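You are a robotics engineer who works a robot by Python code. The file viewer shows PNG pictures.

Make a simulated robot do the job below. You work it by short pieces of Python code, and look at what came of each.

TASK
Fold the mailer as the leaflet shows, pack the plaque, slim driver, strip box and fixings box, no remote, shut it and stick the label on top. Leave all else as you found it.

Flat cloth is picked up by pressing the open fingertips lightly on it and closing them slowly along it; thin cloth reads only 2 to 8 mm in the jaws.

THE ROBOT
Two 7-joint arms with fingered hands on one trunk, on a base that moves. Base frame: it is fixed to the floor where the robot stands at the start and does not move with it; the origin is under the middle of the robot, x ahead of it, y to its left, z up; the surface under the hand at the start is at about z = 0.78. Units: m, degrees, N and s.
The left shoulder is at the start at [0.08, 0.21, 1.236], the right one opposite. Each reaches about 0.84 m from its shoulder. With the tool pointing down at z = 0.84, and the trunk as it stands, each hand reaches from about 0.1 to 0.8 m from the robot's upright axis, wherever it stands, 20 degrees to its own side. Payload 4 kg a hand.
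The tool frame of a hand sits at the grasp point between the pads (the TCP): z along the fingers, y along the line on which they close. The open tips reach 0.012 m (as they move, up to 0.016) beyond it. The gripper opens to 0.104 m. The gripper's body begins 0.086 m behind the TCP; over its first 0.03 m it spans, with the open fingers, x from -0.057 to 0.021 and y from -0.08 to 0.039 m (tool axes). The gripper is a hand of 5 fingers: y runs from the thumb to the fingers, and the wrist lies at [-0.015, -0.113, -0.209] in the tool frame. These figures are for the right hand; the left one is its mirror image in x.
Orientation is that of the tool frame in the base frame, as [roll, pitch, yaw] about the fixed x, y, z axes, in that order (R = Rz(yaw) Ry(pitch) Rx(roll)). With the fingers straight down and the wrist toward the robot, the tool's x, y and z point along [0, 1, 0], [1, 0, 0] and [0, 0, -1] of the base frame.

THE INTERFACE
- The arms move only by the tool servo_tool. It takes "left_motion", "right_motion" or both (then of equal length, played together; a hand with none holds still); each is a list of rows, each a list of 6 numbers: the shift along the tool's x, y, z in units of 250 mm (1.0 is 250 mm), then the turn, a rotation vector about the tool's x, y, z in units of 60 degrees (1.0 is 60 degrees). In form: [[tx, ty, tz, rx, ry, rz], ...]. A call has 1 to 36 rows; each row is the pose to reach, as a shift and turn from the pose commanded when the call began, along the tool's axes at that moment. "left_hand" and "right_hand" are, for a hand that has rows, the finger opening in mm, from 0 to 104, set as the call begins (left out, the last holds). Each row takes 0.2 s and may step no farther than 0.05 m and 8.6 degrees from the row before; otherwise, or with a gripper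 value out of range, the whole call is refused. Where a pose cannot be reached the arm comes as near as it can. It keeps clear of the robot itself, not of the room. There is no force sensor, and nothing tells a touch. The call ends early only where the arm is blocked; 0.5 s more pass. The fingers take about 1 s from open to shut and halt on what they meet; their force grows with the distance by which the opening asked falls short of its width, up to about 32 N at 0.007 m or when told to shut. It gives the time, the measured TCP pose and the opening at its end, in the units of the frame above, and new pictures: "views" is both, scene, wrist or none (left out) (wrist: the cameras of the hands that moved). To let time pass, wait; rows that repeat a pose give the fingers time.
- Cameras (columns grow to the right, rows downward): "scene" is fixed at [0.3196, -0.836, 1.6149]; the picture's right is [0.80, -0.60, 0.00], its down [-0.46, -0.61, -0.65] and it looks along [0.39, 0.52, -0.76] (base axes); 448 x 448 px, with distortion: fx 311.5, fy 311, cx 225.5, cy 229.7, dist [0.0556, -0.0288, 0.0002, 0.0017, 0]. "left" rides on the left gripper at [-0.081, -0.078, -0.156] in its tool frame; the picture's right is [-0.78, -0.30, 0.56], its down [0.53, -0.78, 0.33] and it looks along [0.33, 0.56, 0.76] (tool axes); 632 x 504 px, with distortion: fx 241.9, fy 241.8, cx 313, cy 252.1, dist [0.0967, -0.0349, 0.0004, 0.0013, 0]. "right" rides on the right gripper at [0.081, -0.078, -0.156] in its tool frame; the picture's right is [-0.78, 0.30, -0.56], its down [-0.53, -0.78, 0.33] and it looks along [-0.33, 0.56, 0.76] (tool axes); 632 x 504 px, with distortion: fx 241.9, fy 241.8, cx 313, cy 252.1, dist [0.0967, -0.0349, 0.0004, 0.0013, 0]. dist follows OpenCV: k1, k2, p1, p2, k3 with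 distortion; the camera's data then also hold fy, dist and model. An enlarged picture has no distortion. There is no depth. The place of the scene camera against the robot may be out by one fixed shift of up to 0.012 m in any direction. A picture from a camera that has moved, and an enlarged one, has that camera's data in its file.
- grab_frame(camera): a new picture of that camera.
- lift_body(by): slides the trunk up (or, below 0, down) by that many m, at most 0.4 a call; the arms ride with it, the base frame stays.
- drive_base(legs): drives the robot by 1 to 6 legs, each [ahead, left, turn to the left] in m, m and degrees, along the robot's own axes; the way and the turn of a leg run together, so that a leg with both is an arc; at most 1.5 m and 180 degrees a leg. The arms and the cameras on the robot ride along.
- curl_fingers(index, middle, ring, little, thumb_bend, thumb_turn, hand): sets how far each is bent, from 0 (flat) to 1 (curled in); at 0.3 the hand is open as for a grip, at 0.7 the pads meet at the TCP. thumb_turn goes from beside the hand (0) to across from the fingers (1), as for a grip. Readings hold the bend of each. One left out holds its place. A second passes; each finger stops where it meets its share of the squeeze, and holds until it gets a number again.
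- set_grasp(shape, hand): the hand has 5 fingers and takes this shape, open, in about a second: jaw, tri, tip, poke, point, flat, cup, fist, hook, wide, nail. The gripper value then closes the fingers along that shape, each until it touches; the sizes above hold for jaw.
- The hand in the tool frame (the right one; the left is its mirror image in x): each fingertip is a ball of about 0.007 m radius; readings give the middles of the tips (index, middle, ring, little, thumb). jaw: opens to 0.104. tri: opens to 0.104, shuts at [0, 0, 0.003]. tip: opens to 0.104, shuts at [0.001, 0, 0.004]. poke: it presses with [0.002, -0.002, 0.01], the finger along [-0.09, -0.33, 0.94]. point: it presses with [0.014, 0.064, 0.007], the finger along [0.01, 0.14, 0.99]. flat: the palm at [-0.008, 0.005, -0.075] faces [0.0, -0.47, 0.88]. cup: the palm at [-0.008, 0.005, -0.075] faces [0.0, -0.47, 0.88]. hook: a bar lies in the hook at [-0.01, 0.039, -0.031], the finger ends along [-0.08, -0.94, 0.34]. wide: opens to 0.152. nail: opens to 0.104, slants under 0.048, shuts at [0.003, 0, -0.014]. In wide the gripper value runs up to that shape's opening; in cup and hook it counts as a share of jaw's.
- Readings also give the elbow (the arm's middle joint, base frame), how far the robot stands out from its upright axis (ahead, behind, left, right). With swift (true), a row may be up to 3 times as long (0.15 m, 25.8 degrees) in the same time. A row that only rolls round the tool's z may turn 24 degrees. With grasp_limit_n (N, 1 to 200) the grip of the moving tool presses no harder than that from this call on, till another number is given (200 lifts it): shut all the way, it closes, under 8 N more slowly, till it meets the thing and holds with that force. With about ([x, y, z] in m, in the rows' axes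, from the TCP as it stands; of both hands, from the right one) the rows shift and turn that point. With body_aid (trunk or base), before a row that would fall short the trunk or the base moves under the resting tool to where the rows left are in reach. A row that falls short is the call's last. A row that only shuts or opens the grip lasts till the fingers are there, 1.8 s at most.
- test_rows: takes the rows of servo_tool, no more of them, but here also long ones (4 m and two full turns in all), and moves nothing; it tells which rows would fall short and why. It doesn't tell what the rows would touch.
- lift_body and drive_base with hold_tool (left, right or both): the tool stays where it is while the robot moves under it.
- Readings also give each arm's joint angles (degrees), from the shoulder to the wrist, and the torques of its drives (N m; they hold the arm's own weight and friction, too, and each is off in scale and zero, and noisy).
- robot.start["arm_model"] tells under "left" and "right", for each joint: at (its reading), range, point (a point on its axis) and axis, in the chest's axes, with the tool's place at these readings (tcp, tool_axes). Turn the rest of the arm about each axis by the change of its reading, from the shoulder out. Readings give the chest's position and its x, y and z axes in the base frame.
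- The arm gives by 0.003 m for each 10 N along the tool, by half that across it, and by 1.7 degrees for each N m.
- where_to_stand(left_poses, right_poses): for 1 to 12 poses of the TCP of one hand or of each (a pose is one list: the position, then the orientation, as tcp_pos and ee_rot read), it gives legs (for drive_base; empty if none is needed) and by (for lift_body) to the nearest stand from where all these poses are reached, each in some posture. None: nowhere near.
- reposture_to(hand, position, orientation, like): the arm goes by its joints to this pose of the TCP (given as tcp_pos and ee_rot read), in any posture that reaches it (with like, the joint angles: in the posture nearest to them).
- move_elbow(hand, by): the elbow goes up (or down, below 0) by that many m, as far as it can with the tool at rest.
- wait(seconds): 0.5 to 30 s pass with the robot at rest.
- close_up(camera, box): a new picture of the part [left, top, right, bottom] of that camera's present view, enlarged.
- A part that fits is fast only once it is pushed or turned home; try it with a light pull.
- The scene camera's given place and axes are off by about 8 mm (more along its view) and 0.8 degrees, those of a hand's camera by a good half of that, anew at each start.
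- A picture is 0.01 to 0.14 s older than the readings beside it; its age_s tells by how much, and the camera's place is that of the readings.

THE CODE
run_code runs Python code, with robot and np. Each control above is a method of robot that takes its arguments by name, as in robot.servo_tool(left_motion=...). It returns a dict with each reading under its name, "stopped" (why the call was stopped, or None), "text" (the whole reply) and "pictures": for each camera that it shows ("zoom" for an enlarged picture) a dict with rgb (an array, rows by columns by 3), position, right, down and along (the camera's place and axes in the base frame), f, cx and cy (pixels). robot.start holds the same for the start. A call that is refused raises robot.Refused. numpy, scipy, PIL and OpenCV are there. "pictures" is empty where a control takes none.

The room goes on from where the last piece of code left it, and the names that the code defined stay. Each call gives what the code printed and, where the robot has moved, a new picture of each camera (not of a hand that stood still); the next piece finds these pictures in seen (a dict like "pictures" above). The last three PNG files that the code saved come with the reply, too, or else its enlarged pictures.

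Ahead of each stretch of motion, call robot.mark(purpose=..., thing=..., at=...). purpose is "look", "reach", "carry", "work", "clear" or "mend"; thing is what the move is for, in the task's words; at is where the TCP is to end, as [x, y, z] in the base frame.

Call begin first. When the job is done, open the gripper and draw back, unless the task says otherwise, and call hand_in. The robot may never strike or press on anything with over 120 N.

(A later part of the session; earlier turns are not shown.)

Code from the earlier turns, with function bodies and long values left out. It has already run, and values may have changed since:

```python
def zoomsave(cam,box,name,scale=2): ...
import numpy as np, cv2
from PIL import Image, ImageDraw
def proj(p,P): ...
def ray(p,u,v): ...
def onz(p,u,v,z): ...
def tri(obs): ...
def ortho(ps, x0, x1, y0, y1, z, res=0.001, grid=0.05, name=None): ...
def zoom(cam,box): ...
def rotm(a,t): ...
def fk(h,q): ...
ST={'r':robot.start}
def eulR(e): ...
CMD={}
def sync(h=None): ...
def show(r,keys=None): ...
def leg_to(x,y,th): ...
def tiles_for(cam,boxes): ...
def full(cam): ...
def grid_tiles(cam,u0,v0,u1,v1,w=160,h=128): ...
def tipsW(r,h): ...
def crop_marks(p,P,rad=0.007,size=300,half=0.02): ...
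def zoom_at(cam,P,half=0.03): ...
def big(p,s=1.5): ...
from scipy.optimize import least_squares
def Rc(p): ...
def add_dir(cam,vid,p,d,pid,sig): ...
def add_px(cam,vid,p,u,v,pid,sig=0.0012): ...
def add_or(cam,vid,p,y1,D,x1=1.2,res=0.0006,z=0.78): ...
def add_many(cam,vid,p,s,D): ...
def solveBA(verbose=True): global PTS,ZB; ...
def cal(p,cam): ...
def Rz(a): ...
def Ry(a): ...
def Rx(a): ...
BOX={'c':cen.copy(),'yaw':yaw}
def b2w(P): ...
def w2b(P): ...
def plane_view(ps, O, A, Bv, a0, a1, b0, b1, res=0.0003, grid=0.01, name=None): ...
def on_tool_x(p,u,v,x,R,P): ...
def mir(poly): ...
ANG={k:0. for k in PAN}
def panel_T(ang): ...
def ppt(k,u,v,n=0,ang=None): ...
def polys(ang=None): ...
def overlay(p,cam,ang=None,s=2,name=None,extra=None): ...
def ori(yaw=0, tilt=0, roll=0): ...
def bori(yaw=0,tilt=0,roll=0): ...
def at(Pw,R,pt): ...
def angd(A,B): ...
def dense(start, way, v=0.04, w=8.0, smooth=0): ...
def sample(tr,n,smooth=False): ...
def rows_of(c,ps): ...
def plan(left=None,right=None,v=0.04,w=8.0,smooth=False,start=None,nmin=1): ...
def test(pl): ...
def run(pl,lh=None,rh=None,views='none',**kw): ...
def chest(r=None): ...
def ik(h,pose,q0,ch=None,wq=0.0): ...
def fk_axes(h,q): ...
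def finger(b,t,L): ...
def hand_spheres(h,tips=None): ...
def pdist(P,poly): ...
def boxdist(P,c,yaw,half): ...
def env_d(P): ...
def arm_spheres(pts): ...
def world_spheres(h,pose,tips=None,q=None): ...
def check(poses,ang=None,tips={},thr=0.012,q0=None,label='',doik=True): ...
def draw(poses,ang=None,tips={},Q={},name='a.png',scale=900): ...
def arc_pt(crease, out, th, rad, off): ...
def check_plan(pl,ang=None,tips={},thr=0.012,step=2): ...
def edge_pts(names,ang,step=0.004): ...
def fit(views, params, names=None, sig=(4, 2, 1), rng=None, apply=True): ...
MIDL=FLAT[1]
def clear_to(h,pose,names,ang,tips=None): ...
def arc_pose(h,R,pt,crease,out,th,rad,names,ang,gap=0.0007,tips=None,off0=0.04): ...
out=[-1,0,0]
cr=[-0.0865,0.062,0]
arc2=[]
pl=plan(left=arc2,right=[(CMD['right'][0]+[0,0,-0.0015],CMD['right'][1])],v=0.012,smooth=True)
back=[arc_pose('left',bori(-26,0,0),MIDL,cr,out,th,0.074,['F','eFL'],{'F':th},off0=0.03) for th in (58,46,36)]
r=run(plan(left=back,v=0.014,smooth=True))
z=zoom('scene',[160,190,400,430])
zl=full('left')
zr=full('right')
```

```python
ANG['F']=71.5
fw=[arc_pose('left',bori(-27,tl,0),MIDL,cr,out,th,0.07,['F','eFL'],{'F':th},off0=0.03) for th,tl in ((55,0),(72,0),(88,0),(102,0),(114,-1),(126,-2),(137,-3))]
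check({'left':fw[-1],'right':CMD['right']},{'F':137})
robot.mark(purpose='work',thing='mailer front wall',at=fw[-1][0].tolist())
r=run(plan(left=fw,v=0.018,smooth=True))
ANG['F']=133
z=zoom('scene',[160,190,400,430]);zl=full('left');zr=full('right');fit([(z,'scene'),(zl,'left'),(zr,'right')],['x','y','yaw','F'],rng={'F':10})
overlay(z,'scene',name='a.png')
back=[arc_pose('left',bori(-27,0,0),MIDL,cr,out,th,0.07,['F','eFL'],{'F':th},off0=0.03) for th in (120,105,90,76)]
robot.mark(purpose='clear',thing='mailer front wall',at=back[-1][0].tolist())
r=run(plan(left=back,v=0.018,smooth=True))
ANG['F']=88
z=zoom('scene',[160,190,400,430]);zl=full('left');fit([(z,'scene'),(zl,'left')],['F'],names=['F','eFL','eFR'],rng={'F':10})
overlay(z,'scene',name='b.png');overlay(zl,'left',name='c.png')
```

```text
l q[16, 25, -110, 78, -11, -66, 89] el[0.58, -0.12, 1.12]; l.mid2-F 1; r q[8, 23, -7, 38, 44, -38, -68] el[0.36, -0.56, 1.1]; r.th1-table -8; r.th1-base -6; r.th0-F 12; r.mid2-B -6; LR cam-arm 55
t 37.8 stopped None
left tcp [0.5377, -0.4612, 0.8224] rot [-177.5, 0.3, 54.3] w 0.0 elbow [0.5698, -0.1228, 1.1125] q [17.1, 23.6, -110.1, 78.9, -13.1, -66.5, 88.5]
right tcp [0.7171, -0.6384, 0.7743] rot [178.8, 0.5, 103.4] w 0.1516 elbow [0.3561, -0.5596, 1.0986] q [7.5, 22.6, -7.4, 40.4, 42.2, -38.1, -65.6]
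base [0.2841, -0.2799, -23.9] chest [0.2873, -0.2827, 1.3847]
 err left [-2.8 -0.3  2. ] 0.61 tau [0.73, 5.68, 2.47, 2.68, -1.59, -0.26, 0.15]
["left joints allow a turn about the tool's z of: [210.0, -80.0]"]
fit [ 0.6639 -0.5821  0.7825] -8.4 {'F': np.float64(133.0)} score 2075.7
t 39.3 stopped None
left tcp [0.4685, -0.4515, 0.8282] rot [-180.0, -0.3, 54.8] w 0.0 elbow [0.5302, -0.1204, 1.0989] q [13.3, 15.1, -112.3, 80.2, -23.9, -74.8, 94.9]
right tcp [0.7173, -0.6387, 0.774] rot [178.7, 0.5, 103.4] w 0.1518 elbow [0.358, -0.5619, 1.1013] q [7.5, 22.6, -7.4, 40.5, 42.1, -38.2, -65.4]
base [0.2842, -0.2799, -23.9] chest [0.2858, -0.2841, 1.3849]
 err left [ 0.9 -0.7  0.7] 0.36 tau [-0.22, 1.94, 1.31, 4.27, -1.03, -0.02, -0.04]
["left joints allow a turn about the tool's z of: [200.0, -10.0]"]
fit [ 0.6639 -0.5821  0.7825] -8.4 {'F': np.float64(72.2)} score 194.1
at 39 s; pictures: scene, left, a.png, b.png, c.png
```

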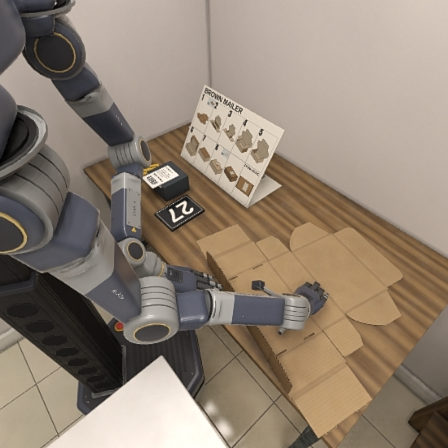

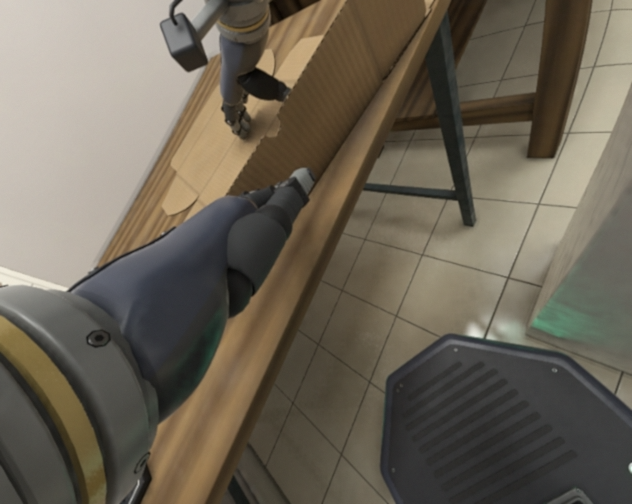

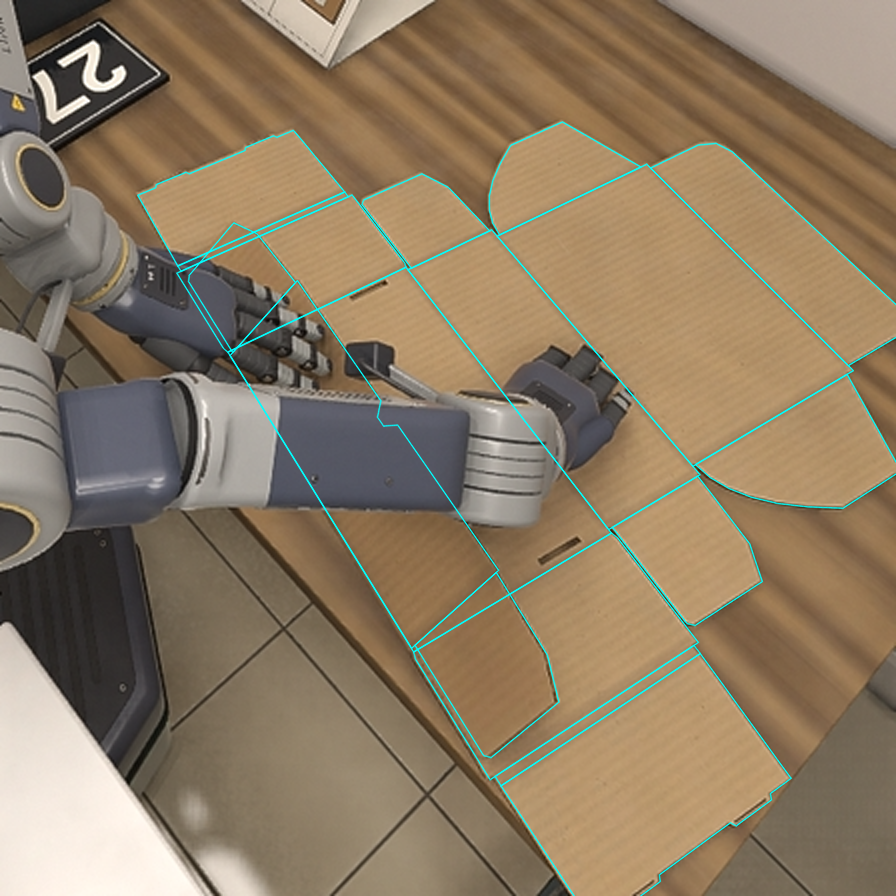

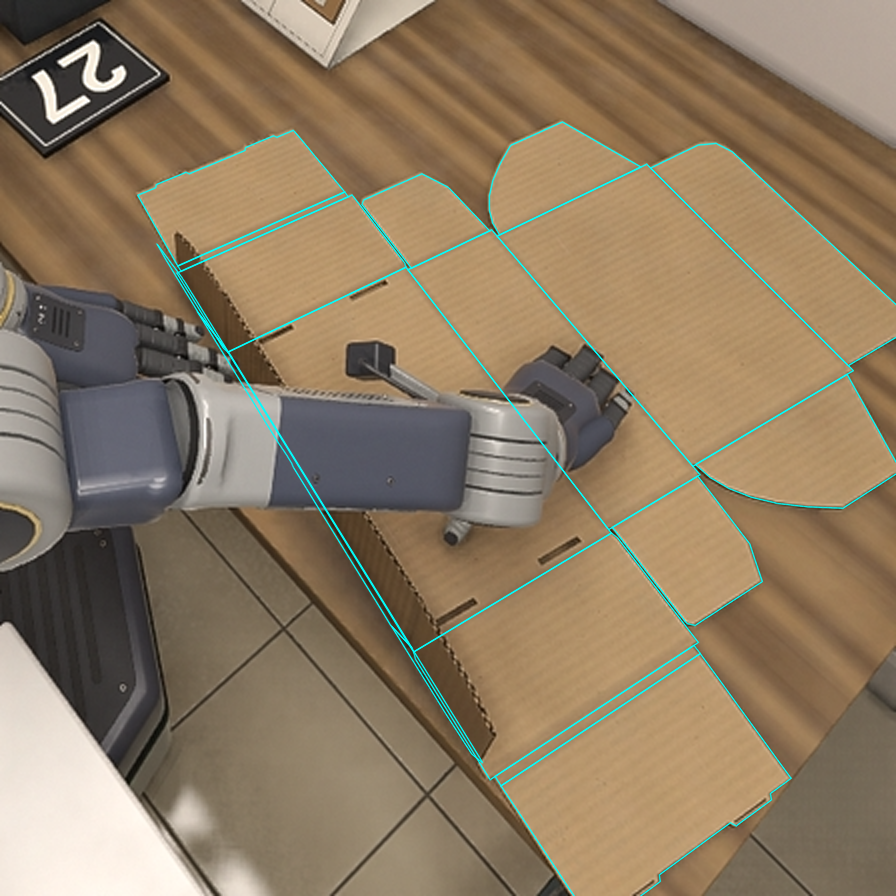

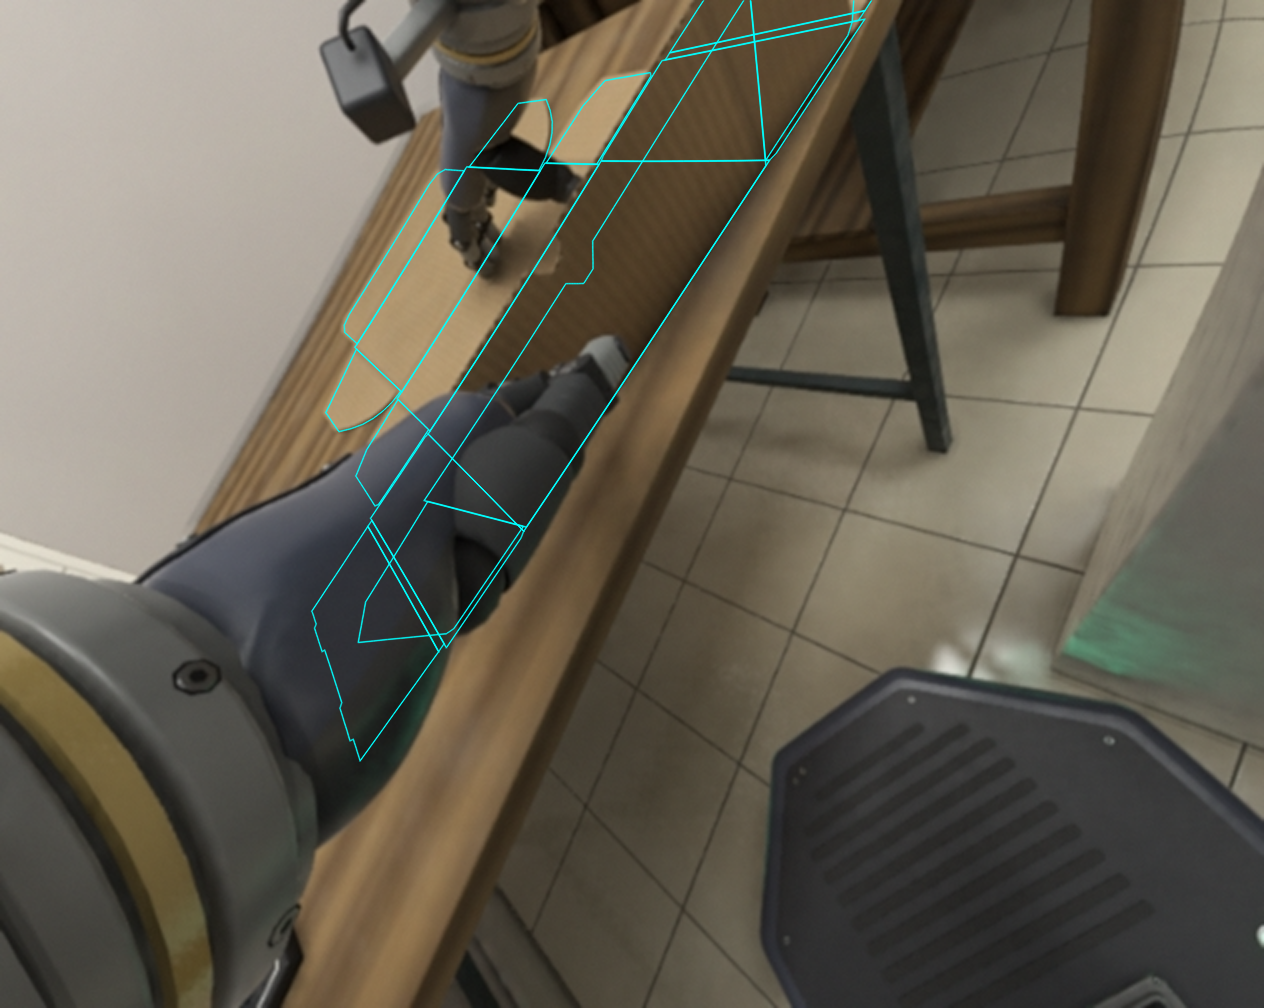

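```python
def pickfit(picks,params,apply=True):
    # picks: (picture,cam,scale,(px,py),panel,u,v)
    def un(x):
        c=BOX['c'].copy();yw=BOX['yaw'];ang=dict(ANG)
        for k,v in zip(params,x):
            if k=='x': c[0]+=v/1e3
            elif k=='y': c[1]+=v/1e3
            elif k=='z': c[2]+=v/1e3
            elif k=='yaw': yw+=v
            else: ang[k]+=v
        return c,yw,ang
    def f(x):
        c,yw,ang=un(x);T=panel_T(ang);o=[]
        for p,cam,s,px,k,u,v in picks:
            q=cal(p,cam);P=c+Rz(yw)@(T[k][0]@np.array([u,v,0])/1e3+T[k][1]);d=ray(q,(px[0]+.5)/s-.5,(px[1]+.5)/s-.5)
            o+=list(np.cross(d,P-q['position'])*1000)
        return np.r_[o,np.array(x)*0.003]
    s=least_squares(f,np.zeros(len(params)),diff_step=None);c,yw,ang=un(s.x)
    print('pick',c,round(yw,2),{k:round(float(ang[k]),1) for k in params if k in ang},'res mm',np.linalg.norm(s.fun[:3*len(picks)].reshape(-1,3),axis=1).round(1))
    if apply: BOX['c']=c;BOX['yaw']=yw;ANG.update(ang)
pickfit([(z,'scene',2,(496,735),'eFR',-157,-212.6),(z,'scene',2,(177,233),'eFL',-157,212.6)],['F'])
fit([(z,'scene'),(zl,'left')],['F'],names=['F','eFL','eFR'],sig=(1,))
```

```text
pick [ 0.6639 -0.5821  0.7825] -8.4 {'F': 87.1} res mm [0.9 0.4]
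fit [ 0.6639 -0.5821  0.7825] -8.4 {'F': np.float64(88.9)} score 214.3
at 39 s; pictures: none, as the robot has not moved
```

```python
ANG['F']=87.5
JAW45=np.array([[0.006,0.03,0.007],[-0.011,0.03,0.008],[-0.028,0.031,0.004],[-0.043,0.03,-0.012],[0,-0.03,0.006]])
Rp=bori(0,2.5);pp=b2w(ppt('F',-86.5-56,45,-0.7))
p1,R1_=CMD['right']
wayR=[(p1+[0,0,0.03],R1_,0.02),(p1+[-0.03,0.02,0.125],bori(12,1)),(pp+[0,0,0.065],Rp),(pp,Rp,0.018)]
Rl=ori(-88,0)
pl0=CMD['left']
wayL=[(pl0[0]+[-0.035,0.04,0.025],pl0[1]),at([0.60,-0.32,0.93],ori(-60,0),MIDL),at([0.80,-0.265,0.84],Rl,MIDL)]
pl=plan(left=wayL,right=wayR,smooth=True)
Q=check_plan(pl,tips={'right':JAW45},step=2);t_=test(pl)
```

```text
0 l q[19, 17, -125, 86, -23, -81, 99] el[0.54, -0.12, 1.1]; r q[8, 22, -8, 42, 42, -40, -65] el[0.35, -0.56, 1.1]; r.mid2-table -15; r.idx2-base -7; r.mid2-B -7; LR cam-arm 54
2 l q[21, 32, -143, 101, -17, -87, 110] el[0.61, -0.12, 1.14]; r q[9, 18, -8, 57, 33, -46, -52] el[0.33, -0.55, 1.09]; LR cam-arm 88
4 l q[6, 60, -147, 116, -9, -90, 136] el[0.68, -0.12, 1.2] FAIL 0.120; r q[8, 10, -8, 78, 22, -55, -35] el[0.3, -0.53, 1.09]; LR cam-arm 154
6 l q[107, 62, -147, 126, -17, -34, 46] el[0.46, 0.15, 1.26] FAIL 0.211; r q[6, -1, -9, 91, 15, -54, -25] el[0.25, -0.5, 1.09]; LR idx2-cam 186
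8 l q[107, 62, -147, 116, 22, -22, 6] el[0.46, 0.15, 1.26] FAIL 0.077; r q[3, -16, -13, 102, 3, -49, -11] el[0.18, -0.47, 1.1]; LR th1-cam 173
10 l q[94, 68, -146, 104, 66, -13, -30] el[0.53, 0.15, 1.29]; r q[3, -19, -16, 104, -2, -46, -4] el[0.16, -0.46, 1.11]; LR th1-cam 211
12 l q[82, 67, -139, 85, 121, -21, -84] el[0.58, 0.12, 1.28]; r q[3, -19, -16, 99, -2, -42, -5] el[0.17, -0.46, 1.11]; LR idx2-idx0 261
14 l q[70, 57, -124, 57, 129, -40, -102] el[0.61, 0.07, 1.23]; r q[3, -18, -15, 91, -2, -35, -5] el[0.17, -0.46, 1.11]; LR idx2-idx0 297
left hand would fall short: row 4, 5, 6, 7, 8, 9, 10, 11, 12, 13, 14, 15 (row 4: joint 3 at its end (1 is at the shoulder); short by 0.011 m and 1.0 degrees; another posture of the arm reaches the last pose; with body_aid the robot looks for a place from which the rows are in reach)
left fingertips at the last pose, as now bent (base frame): [[0.776, -0.255, 0.843], [0.8, -0.265, 0.84], [0.82, -0.256, 0.845], [0.842, -0.232, 0.855], [0.746, -0.218, 0.868]]
right fingertips at the last pose, as now bent (base frame): [[0.663, -0.53, 0.855], [0.661, -0.546, 0.854], [0.658, -0.563, 0.857], [0.649, -0.579, 0.878], [0.497, -0.511, 0.849]]
at 39 s; pictures: scene
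```

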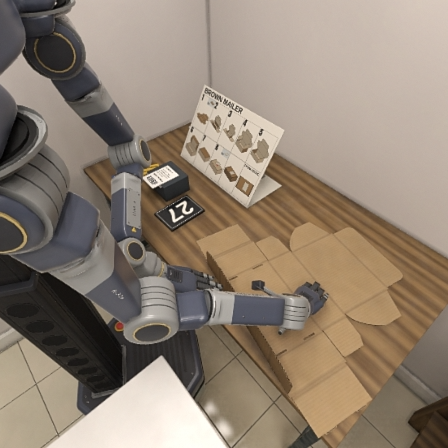

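```python
WR={'left':np.array([0.015,-0.1134,-0.2092]),'right':np.array([-0.015,-0.1134,-0.2092])}
print(pl0[0]+pl0[1]@WR['left'])
wayL=[at([0.39,-0.36,1.10],ori(-42,0),WR['left']),at([0.50,-0.29,1.13],ori(-55,0),WR['left']),at([0.66,-0.17,1.10],ori(-74,0),WR['left']),at([0.80,-0.265,0.84],Rl,MIDL)]
pl=plan(left=wayL,right=wayR,smooth=True)
Q=check_plan(pl,tips={'right':JAW45},step=2);t_=test(pl)
```

```text
[ 0.3839 -0.3729  1.0367]
0 l q[17, 20, -118, 91, -19, -79, 91] el[0.56, -0.12, 1.11]; r q[8, 22, -8, 42, 41, -40, -64] el[0.35, -0.56, 1.1]; r.mid2-table -14; r.th1-base -6; r.mid2-B -7; LR cam-arm 23
2 l q[25, 33, -128, 103, -11, -78, 87] el[0.62, -0.1, 1.14]; r q[9, 17, -8, 59, 31, -47, -50] el[0.33, -0.55, 1.09]; LR cam-arm 37
4 l q[37, 54, -138, 111, -4, -60, 86] el[0.68, -0.05, 1.22]; r q[8, 9, -8, 80, 21, -56, -33] el[0.29, -0.52, 1.09]; LR th1-cam 98
6 l q[46, 68, -145, 108, -6, -38, 85] el[0.7, -0.01, 1.29]; r q[5, -5, -10, 94, 12, -53, -21] el[0.23, -0.49, 1.09]; LR th1-cam 116
8 l q[54, 74, -147, 99, -11, -15, 81] el[0.69, 0.03, 1.32]; r q[3, -18, -15, 104, 0, -47, -7] el[0.17, -0.46, 1.11]; LR idx2-idx1 144
10 l q[60, 74, -146, 86, -15, 5, 75] el[0.67, 0.06, 1.32]; r q[3, -19, -16, 103, -2, -45, -4] el[0.16, -0.46, 1.11]; LR idx2-idx1 206
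12 l q[62, 69, -143, 68, -16, 24, 67] el[0.66, 0.06, 1.29]; r q[3, -19, -15, 96, -2, -39, -5] el[0.17, -0.46, 1.11]; LR idx2-idx1 267
13 l q[61, 66, -142, 57, -16, 34, 62] el[0.66, 0.05, 1.28]; r q[3, -18, -15, 91, -2, -35, -5] el[0.17, -0.46, 1.11]; LR idx2-idx0 297
every row is in reach
left fingertips at the last pose, as now bent (base frame): [[0.776, -0.255, 0.843], [0.8, -0.265, 0.84], [0.82, -0.256, 0.845], [0.842, -0.232, 0.855], [0.746, -0.218, 0.868]]
right fingertips at the last pose, as now bent (base frame): [[0.663, -0.53, 0.855], [0.661, -0.546, 0.854], [0.658, -0.563, 0.857], [0.649, -0.579, 0.878], [0.497, -0.511, 0.849]]
at 39 s; pictures: scene
```

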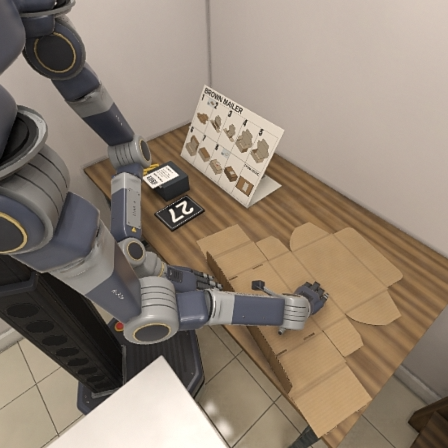

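```python
wayL1=[at([0.385,-0.325,1.075],ori(-42,0),WR['left']),at([0.50,-0.26,1.12],ori(-55,0),WR['left']),at([0.66,-0.15,1.10],ori(-74,0),WR['left'])]
wayR1=[(p1+[0,0,0.03],R1_,0.015),(p1+[-0.03,0.015,0.125],bori(12,1)),(pp+[0,0,0.075],Rp)]
robot.mark(purpose='reach',thing='mailer front wall',at=pp.tolist())
r=run(plan(left=wayL1,right=wayR1,smooth=True))
r=run(plan(left=[at([0.79,-0.255,0.86],Rl,MIDL)],right=[(pp,Rp,0.014)],smooth=True),rh=45)
print(r['right_fingertips'])
z=zoom('scene',[160,190,400,430]);zl=full('left');zr=full('right')
fit([(z,'scene'),(zl,'left'),(zr,'right')],['x','y','yaw','F'],sig=(2,1))
overlay(z,'scene',name='a.png');overlay(zr,'right',name='b.png');overlay(zl,'left',name='c.png')
```

```text
t 42.5 stopped None
left tcp [0.6764, -0.2624, 0.8919] rot [179.8, 0.1, 16.1] w 0.0 elbow [0.6691, 0.062, 1.3171] q [61.0, 73.2, -146.9, 100.1, -5.7, -11.4, 68.9]
right tcp [0.5808, -0.5246, 0.9123] rot [177.3, 0.1, 81.8] w 0.151 elbow [0.1641, -0.4494, 1.1137] q [6.9, -21.4, -17.8, 107.2, -1.7, -47.2, -7.4]
base [0.2842, -0.2799, -23.9] chest [0.2904, -0.2828, 1.3863]
 err left [-0.4  0.7  1.1] 0.25 tau [-0.25, 7.71, 2.21, 2.62, -0.19, 0.2, 0.02]
 err right [-1.7 -0.  -0.4] 0.3 tau [-0.34, 0.07, -1.13, 5.54, 0.2, 1.22, -0.04]
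["left joints allow a turn about the tool's z of: [0.0, -180.0]", "right joints allow a turn about the tool's z of: [140.0, -240.0]"]
t 45.9 stopped None
left tcp [0.7762, -0.1479, 0.8399] rot [179.6, 0.0, 2.1] w 0.0 elbow [0.5484, 0.0864, 1.1944] q [82.8, 48.9, -109.8, 64.6, 100.6, -51.1, -91.7]
right tcp [0.5806, -0.5236, 0.8368] rot [177.3, 0.1, 81.7] w 0.0583 elbow [0.1693, -0.4519, 1.1088] q [6.5, -19.8, -16.6, 92.0, -0.4, -33.4, -8.2]
base [0.2842, -0.2799, -23.9] chest [0.2899, -0.2831, 1.3855]
 err left [ 0.2  1.  -0.5] 0.41 tau [-0.08, 7.87, 2.84, 2.53, 0.91, 0.0, -0.03]
 err right [-1.9  1.  -0.9] 0.25 tau [-0.13, 0.16, -1.11, 5.38, 0.14, 1.09, -0.04]
["left joints allow a turn about the tool's z of: [120.0, -30.0]", "right joints allow a turn about the tool's z of: [40.0, -190.0]"]
[[0.0054, 0.0309, 0.0039], [-0.0111, 0.0322, 0.0047], [-0.027, 0.0343, -0.0001], [-0.0432, 0.0318, -0.0114], [-0.0001, -0.0416, 0.003]]
fit [ 0.6643 -0.5805  0.7825] -8.65 {'F': np.float64(88.4)} score 2979.2
at 46 s; pictures: scene, right, left, a.png, b.png, c.png
```

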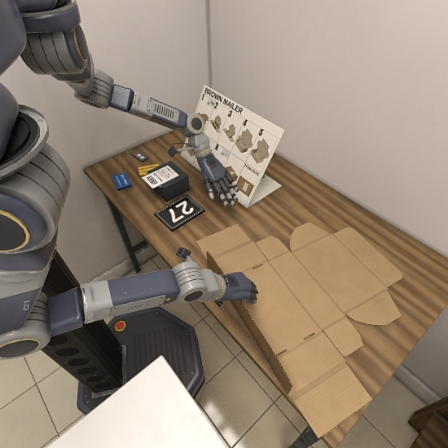

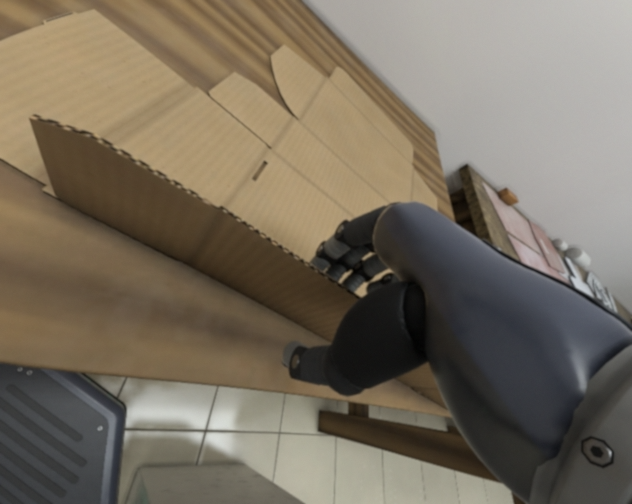

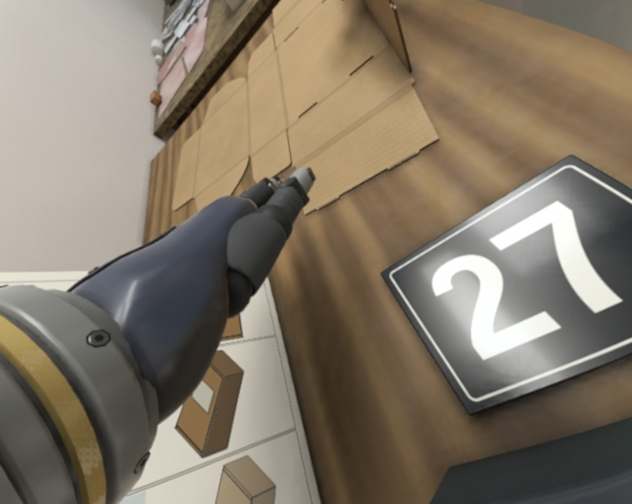

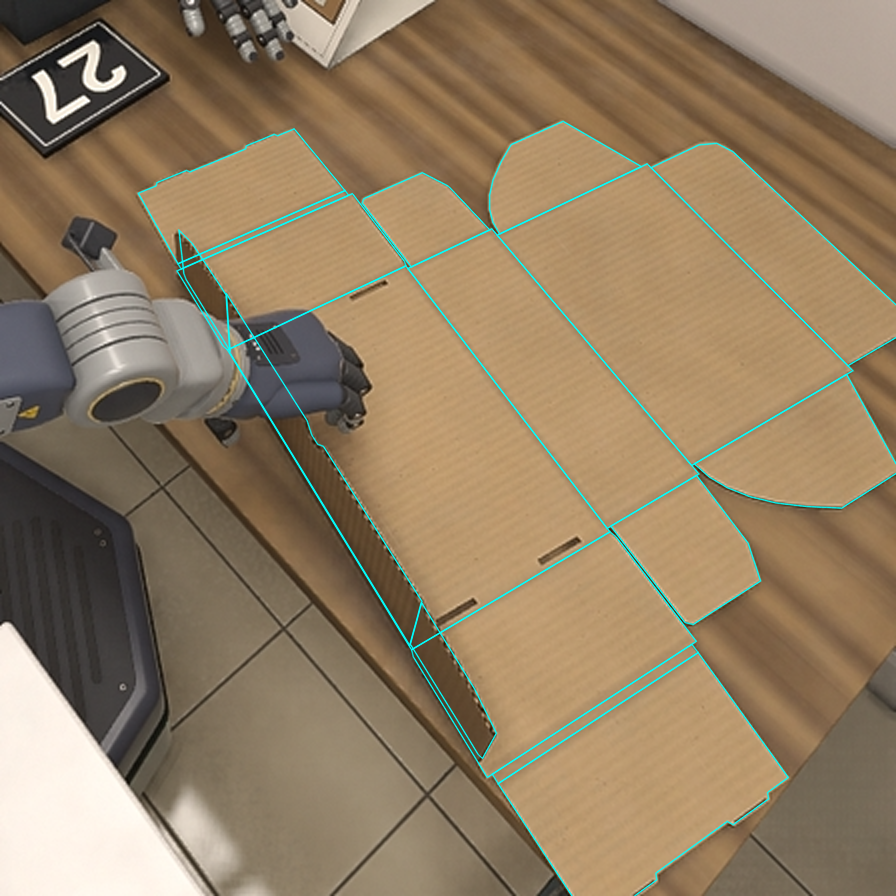

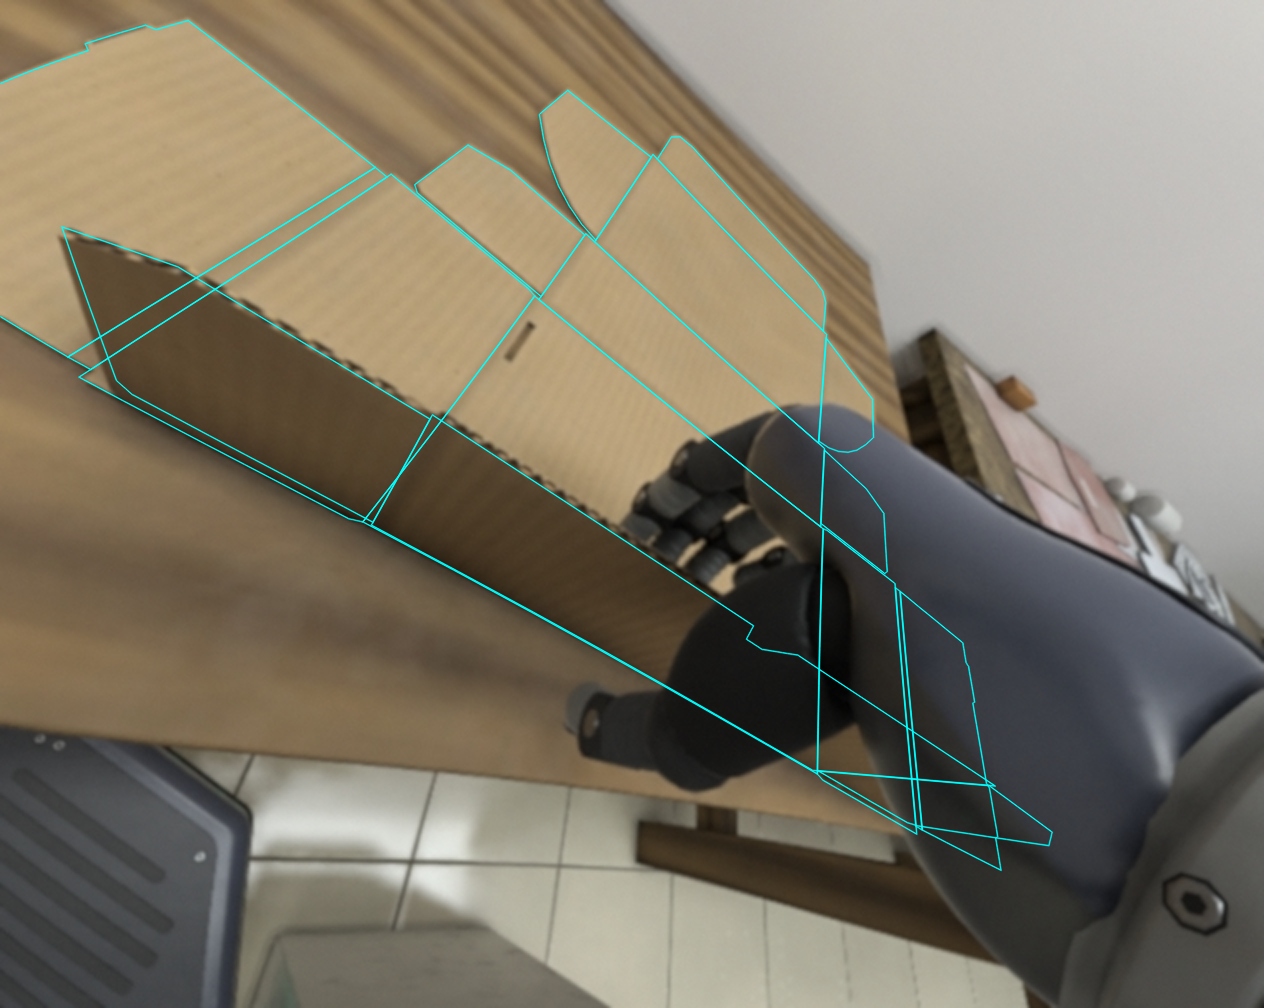

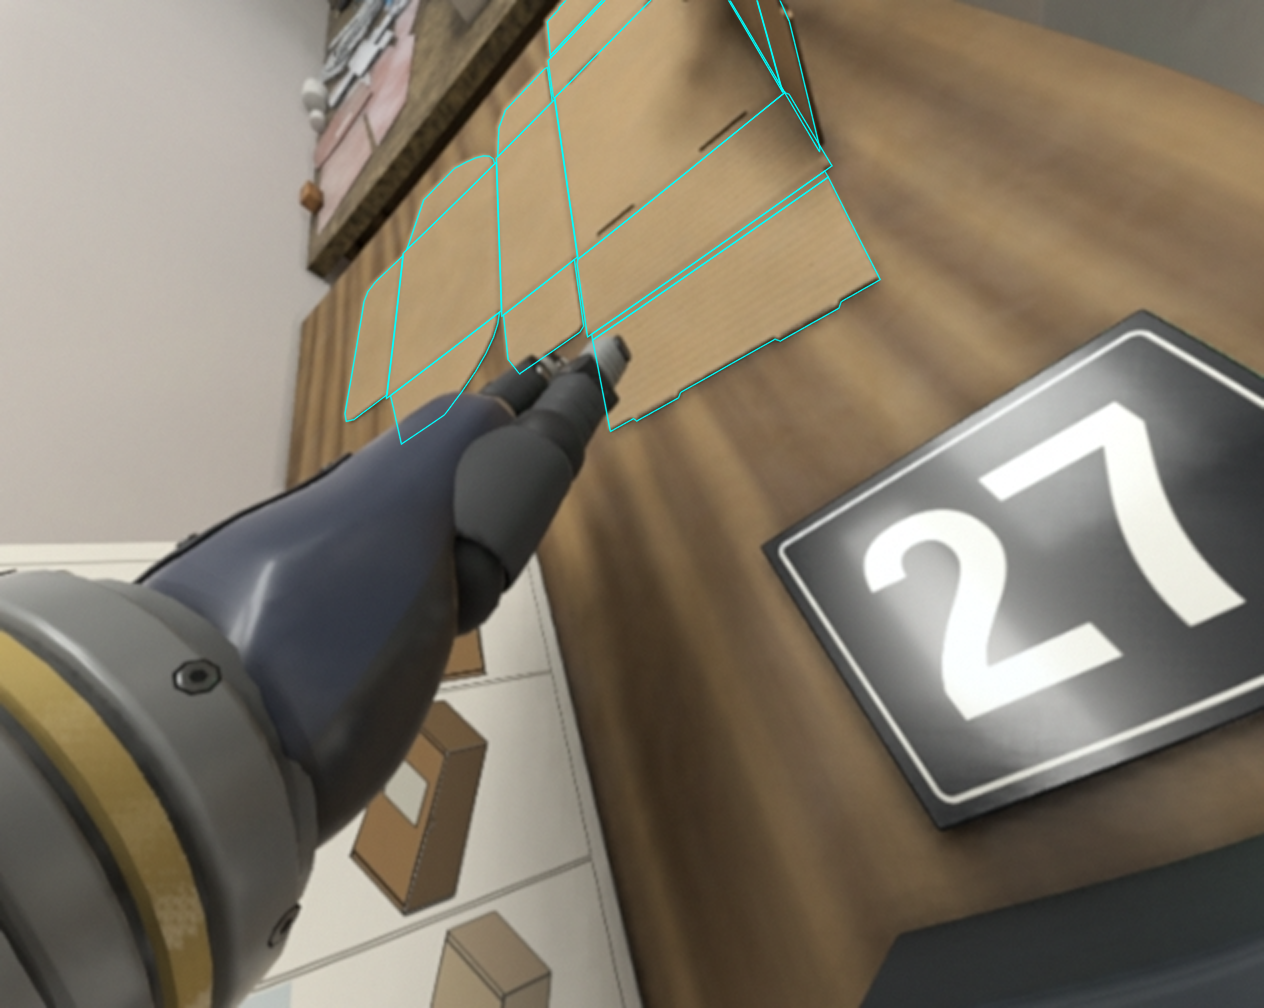

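```python
BOX['c']=np.array([0.6639,-0.5818,0.7825]);BOX['yaw']=-8.45;ANG['F']=87.5
robot.mark(purpose='reach',thing='mailer front wall',at=CMD['right'][0].tolist())
r=run({'right':[CMD['right']]},rh=0,grasp_limit_n=25)
print(r['right_fingertips'],r['right_bend'])
r=robot.curl_fingers(thumb_bend=1.0,thumb_turn=0.5,hand='left');ST['r']=r
print(r['left_fingertips'],r['left_bend'],r['right_fingertips'],r['right_grip_width'])
Image.fromarray(big(zoom('scene',[180,130,260,220]),2)).save('a.png')
overlay(zoom('scene',[160,190,400,430]),'scene',name='b.png')
```

```text
t 48.8 stopped None
left tcp [0.7758, -0.1477, 0.8397] rot [179.7, 0.0, 2.2] w 0.0 elbow [0.5484, 0.0864, 1.1944] q [82.9, 48.9, -109.9, 64.7, 100.4, -50.9, -91.4]
right tcp [0.581, -0.524, 0.8365] rot [177.3, 0.1, 81.9] w 0.0 elbow [0.1708, -0.4515, 1.1068] q [6.4, -19.6, -16.5, 91.8, -0.2, -33.4, -8.5]
base [0.2842, -0.2799, -23.9] chest [0.2896, -0.2832, 1.3855]
 err right [-1.5  0.6 -1.2] 0.38 tau [0.37, 0.14, -1.24, 5.32, 0.12, 1.14, 0.09]
["right joints allow a turn about the tool's z of: [40.0, -190.0]"]
[[0.0071, 0.004, 0.0032], [-0.0126, 0.0041, 0.0043], [-0.0268, 0.0034, 0.0003], [-0.0425, 0.0019, -0.0123], [0.0014, -0.0067, 0.0034]] [0.71, 0.71, 0.71, 0.72, 0.7, 1.0]
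[[-0.012, 0.0957, -0.0252], [0.0118, 0.1057, -0.0193], [0.0322, 0.0949, -0.0199], [0.0548, 0.0747, -0.0342], [-0.0375, 0.039, -0.0472]] [0.0, 0.0, 0.01, 0.0, 1.0, 0.11] [[0.0071, 0.004, 0.0032], [-0.0126, 0.0041, 0.0043], [-0.0268, 0.0034, 0.0003], [-0.0425, 0.0019, -0.0123], [0.0014, -0.0067, 0.0034]] 0.0
at 50 s; pictures: scene, right, left, a.png, b.png
```

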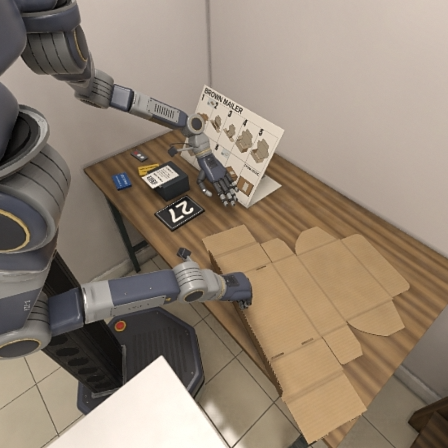

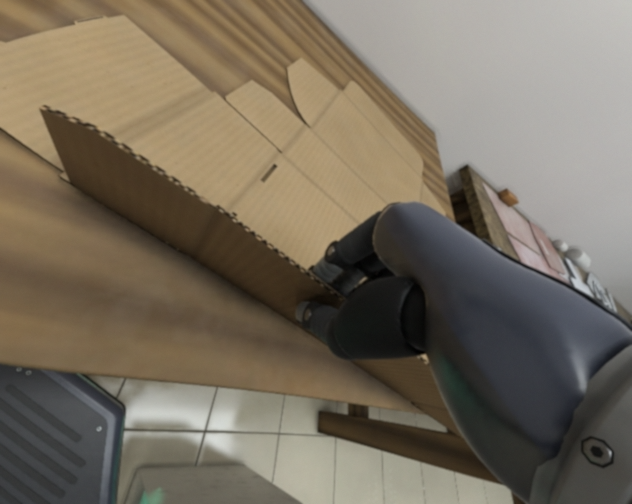

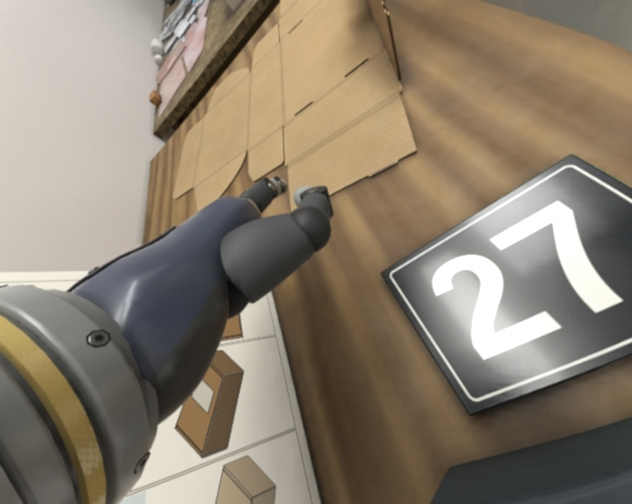

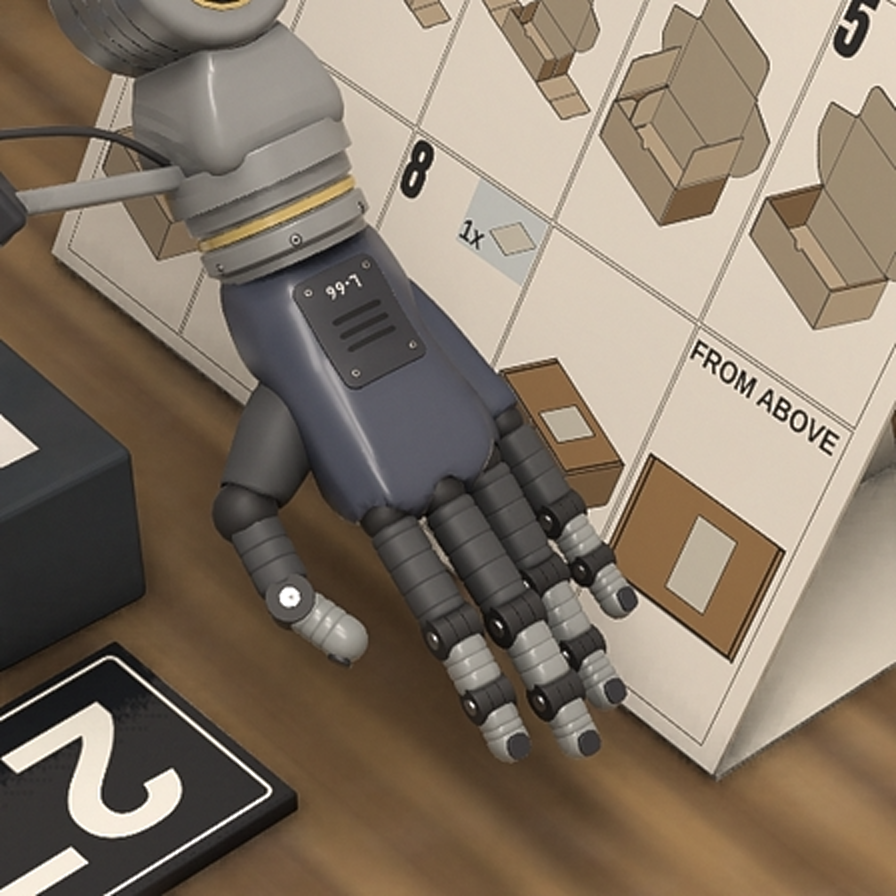

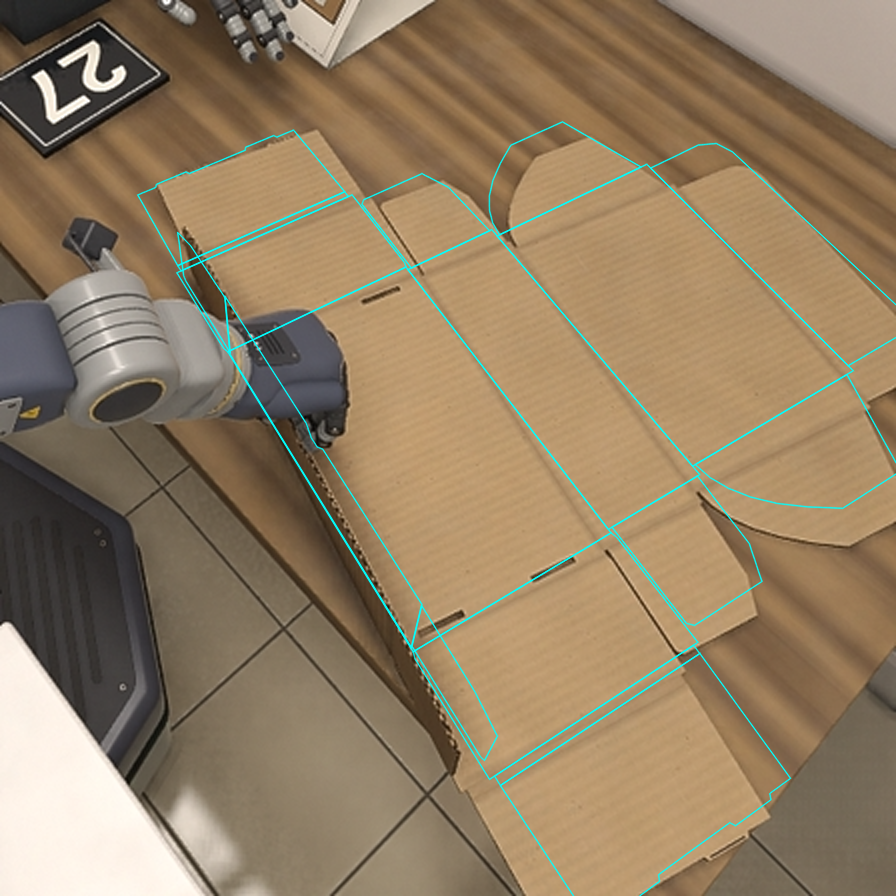

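```python
z=zoom('scene',[160,190,420,448]);BOX['yaw']=-13;BOX['c']=BOX['c']+[-0.004,-0.008,0]
fit([(z,'scene'),(full('left'),'left'),(full('right'),'right')],['x','y','yaw','F'],rng={'x':8,'y':8,'yaw':3,'F':5})
def boxT(c,yaw,roll=0,vp=-0.2):
    R=Rz(yaw)@Rx(roll);pv=np.array([0,vp,0]);return np.array(c)+Rz(yaw)@(pv-Rx(roll)@pv),R
cA,yA=BOX['c'].copy(),BOX['yaw'];pA,RA=boxT(cA,yA)
GR=(RA.T@(CMD['right'][0]-pA),RA.T@CMD['right'][1])
def gpose(c,yaw,roll,vp=-0.2):
    p,R=boxT(c,yaw,roll,vp);return p+R@GR[0],R@GR[1]
cB=np.array([0.632,-0.538,0.7825]);yB=1.0
way=[gpose(cA+(cB-cA)*s,yA+(yB-yA)*s,ro) for s,ro in ((0.05,3.5),(0.35,6.5),(0.7,7),(1,7))]
pl=plan(right=way,v=0.012,w=2.5,smooth=True)
Q=check_plan(pl,step=4,thr=-1);t_=test(pl)
robot.mark(purpose='carry',thing='mailer',at=way[-1][0].tolist())
r=run(pl);print(r['left_fingertips'],r['left_bend'],r['right_fingertips'])
Image.fromarray(big(zoom('scene',[150,170,410,430]),2)).save('a.png')
Image.fromarray(big(zoom('left',[150,0,450,240]),2)).save('b.png')
```

```text
fit [ 0.6607 -0.5858  0.7825] -12.94 {'F': np.float64(83.2)} score 3035.5
0 l q[82, 49, -110, 64, 100, -51, -91] el[0.55, 0.08, 1.19]; r q[5, -19, -14, 94, 6, -36, -12] el[0.17, -0.46, 1.11]; LR idx2-idx0 307
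4 l q[82, 49, -110, 64, 100, -51, -91] el[0.55, 0.08, 1.19]; r q[-1, -22, -3, 99, 24, -42, -29] el[0.15, -0.46, 1.12]; LR idx2-idx0 314
7 l q[82, 49, -110, 64, 100, -51, -91] el[0.55, 0.08, 1.19]; r q[-5, -24, 0, 100, 30, -44, -38] el[0.14, -0.46, 1.12]; LR idx2-idx0 314
every row is in reach
right fingertips at the last pose, as now bent (base frame): [[0.544, -0.497, 0.865], [0.545, -0.516, 0.861], [0.545, -0.531, 0.863], [0.545, -0.548, 0.874], [0.533, -0.504, 0.863]]
t 52.1 stopped None
left tcp [0.7757, -0.1478, 0.8397] rot [179.7, 0.0, 2.2] w 0.0505 elbow [0.5484, 0.0864, 1.1944] q [82.8, 48.9, -109.9, 64.7, 100.4, -50.9, -91.4]
right tcp [0.5374, -0.5062, 0.8668] rot [176.8, -6.7, 95.7] w 0.0 elbow [0.1401, -0.4603, 1.1227] q [-5.3, -25.2, 0.3, 100.6, 30.6, -43.5, -38.4]
base [0.2842, -0.2799, -23.9] chest [0.2887, -0.2833, 1.3856]
 err right [-4.  -0.2 -0. ] 0.33 tau [-0.36, 0.28, -1.19, 5.49, 0.56, 0.62, 0.06]
["right joints allow a turn about the tool's z of: [40.0, -260.0]"]
[[-0.012, 0.0957, -0.0252], [0.0118, 0.1057, -0.0193], [0.0322, 0.0949, -0.0199], [0.0548, 0.0747, -0.0342], [-0.0375, 0.039, -0.0472]] [0.0, 0.0, 0.01, 0.0, 0.97, 0.06] [[0.0087, 0.0058, 0.0039], [-0.0125, 0.0028, 0.0035], [-0.0265, 0.0008, -0.0008], [-0.0425, 0.0019, -0.0123], [0.002, -0.0071, 0.0033]]
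at 52 s; pictures: scene, right, a.png, b.png
```

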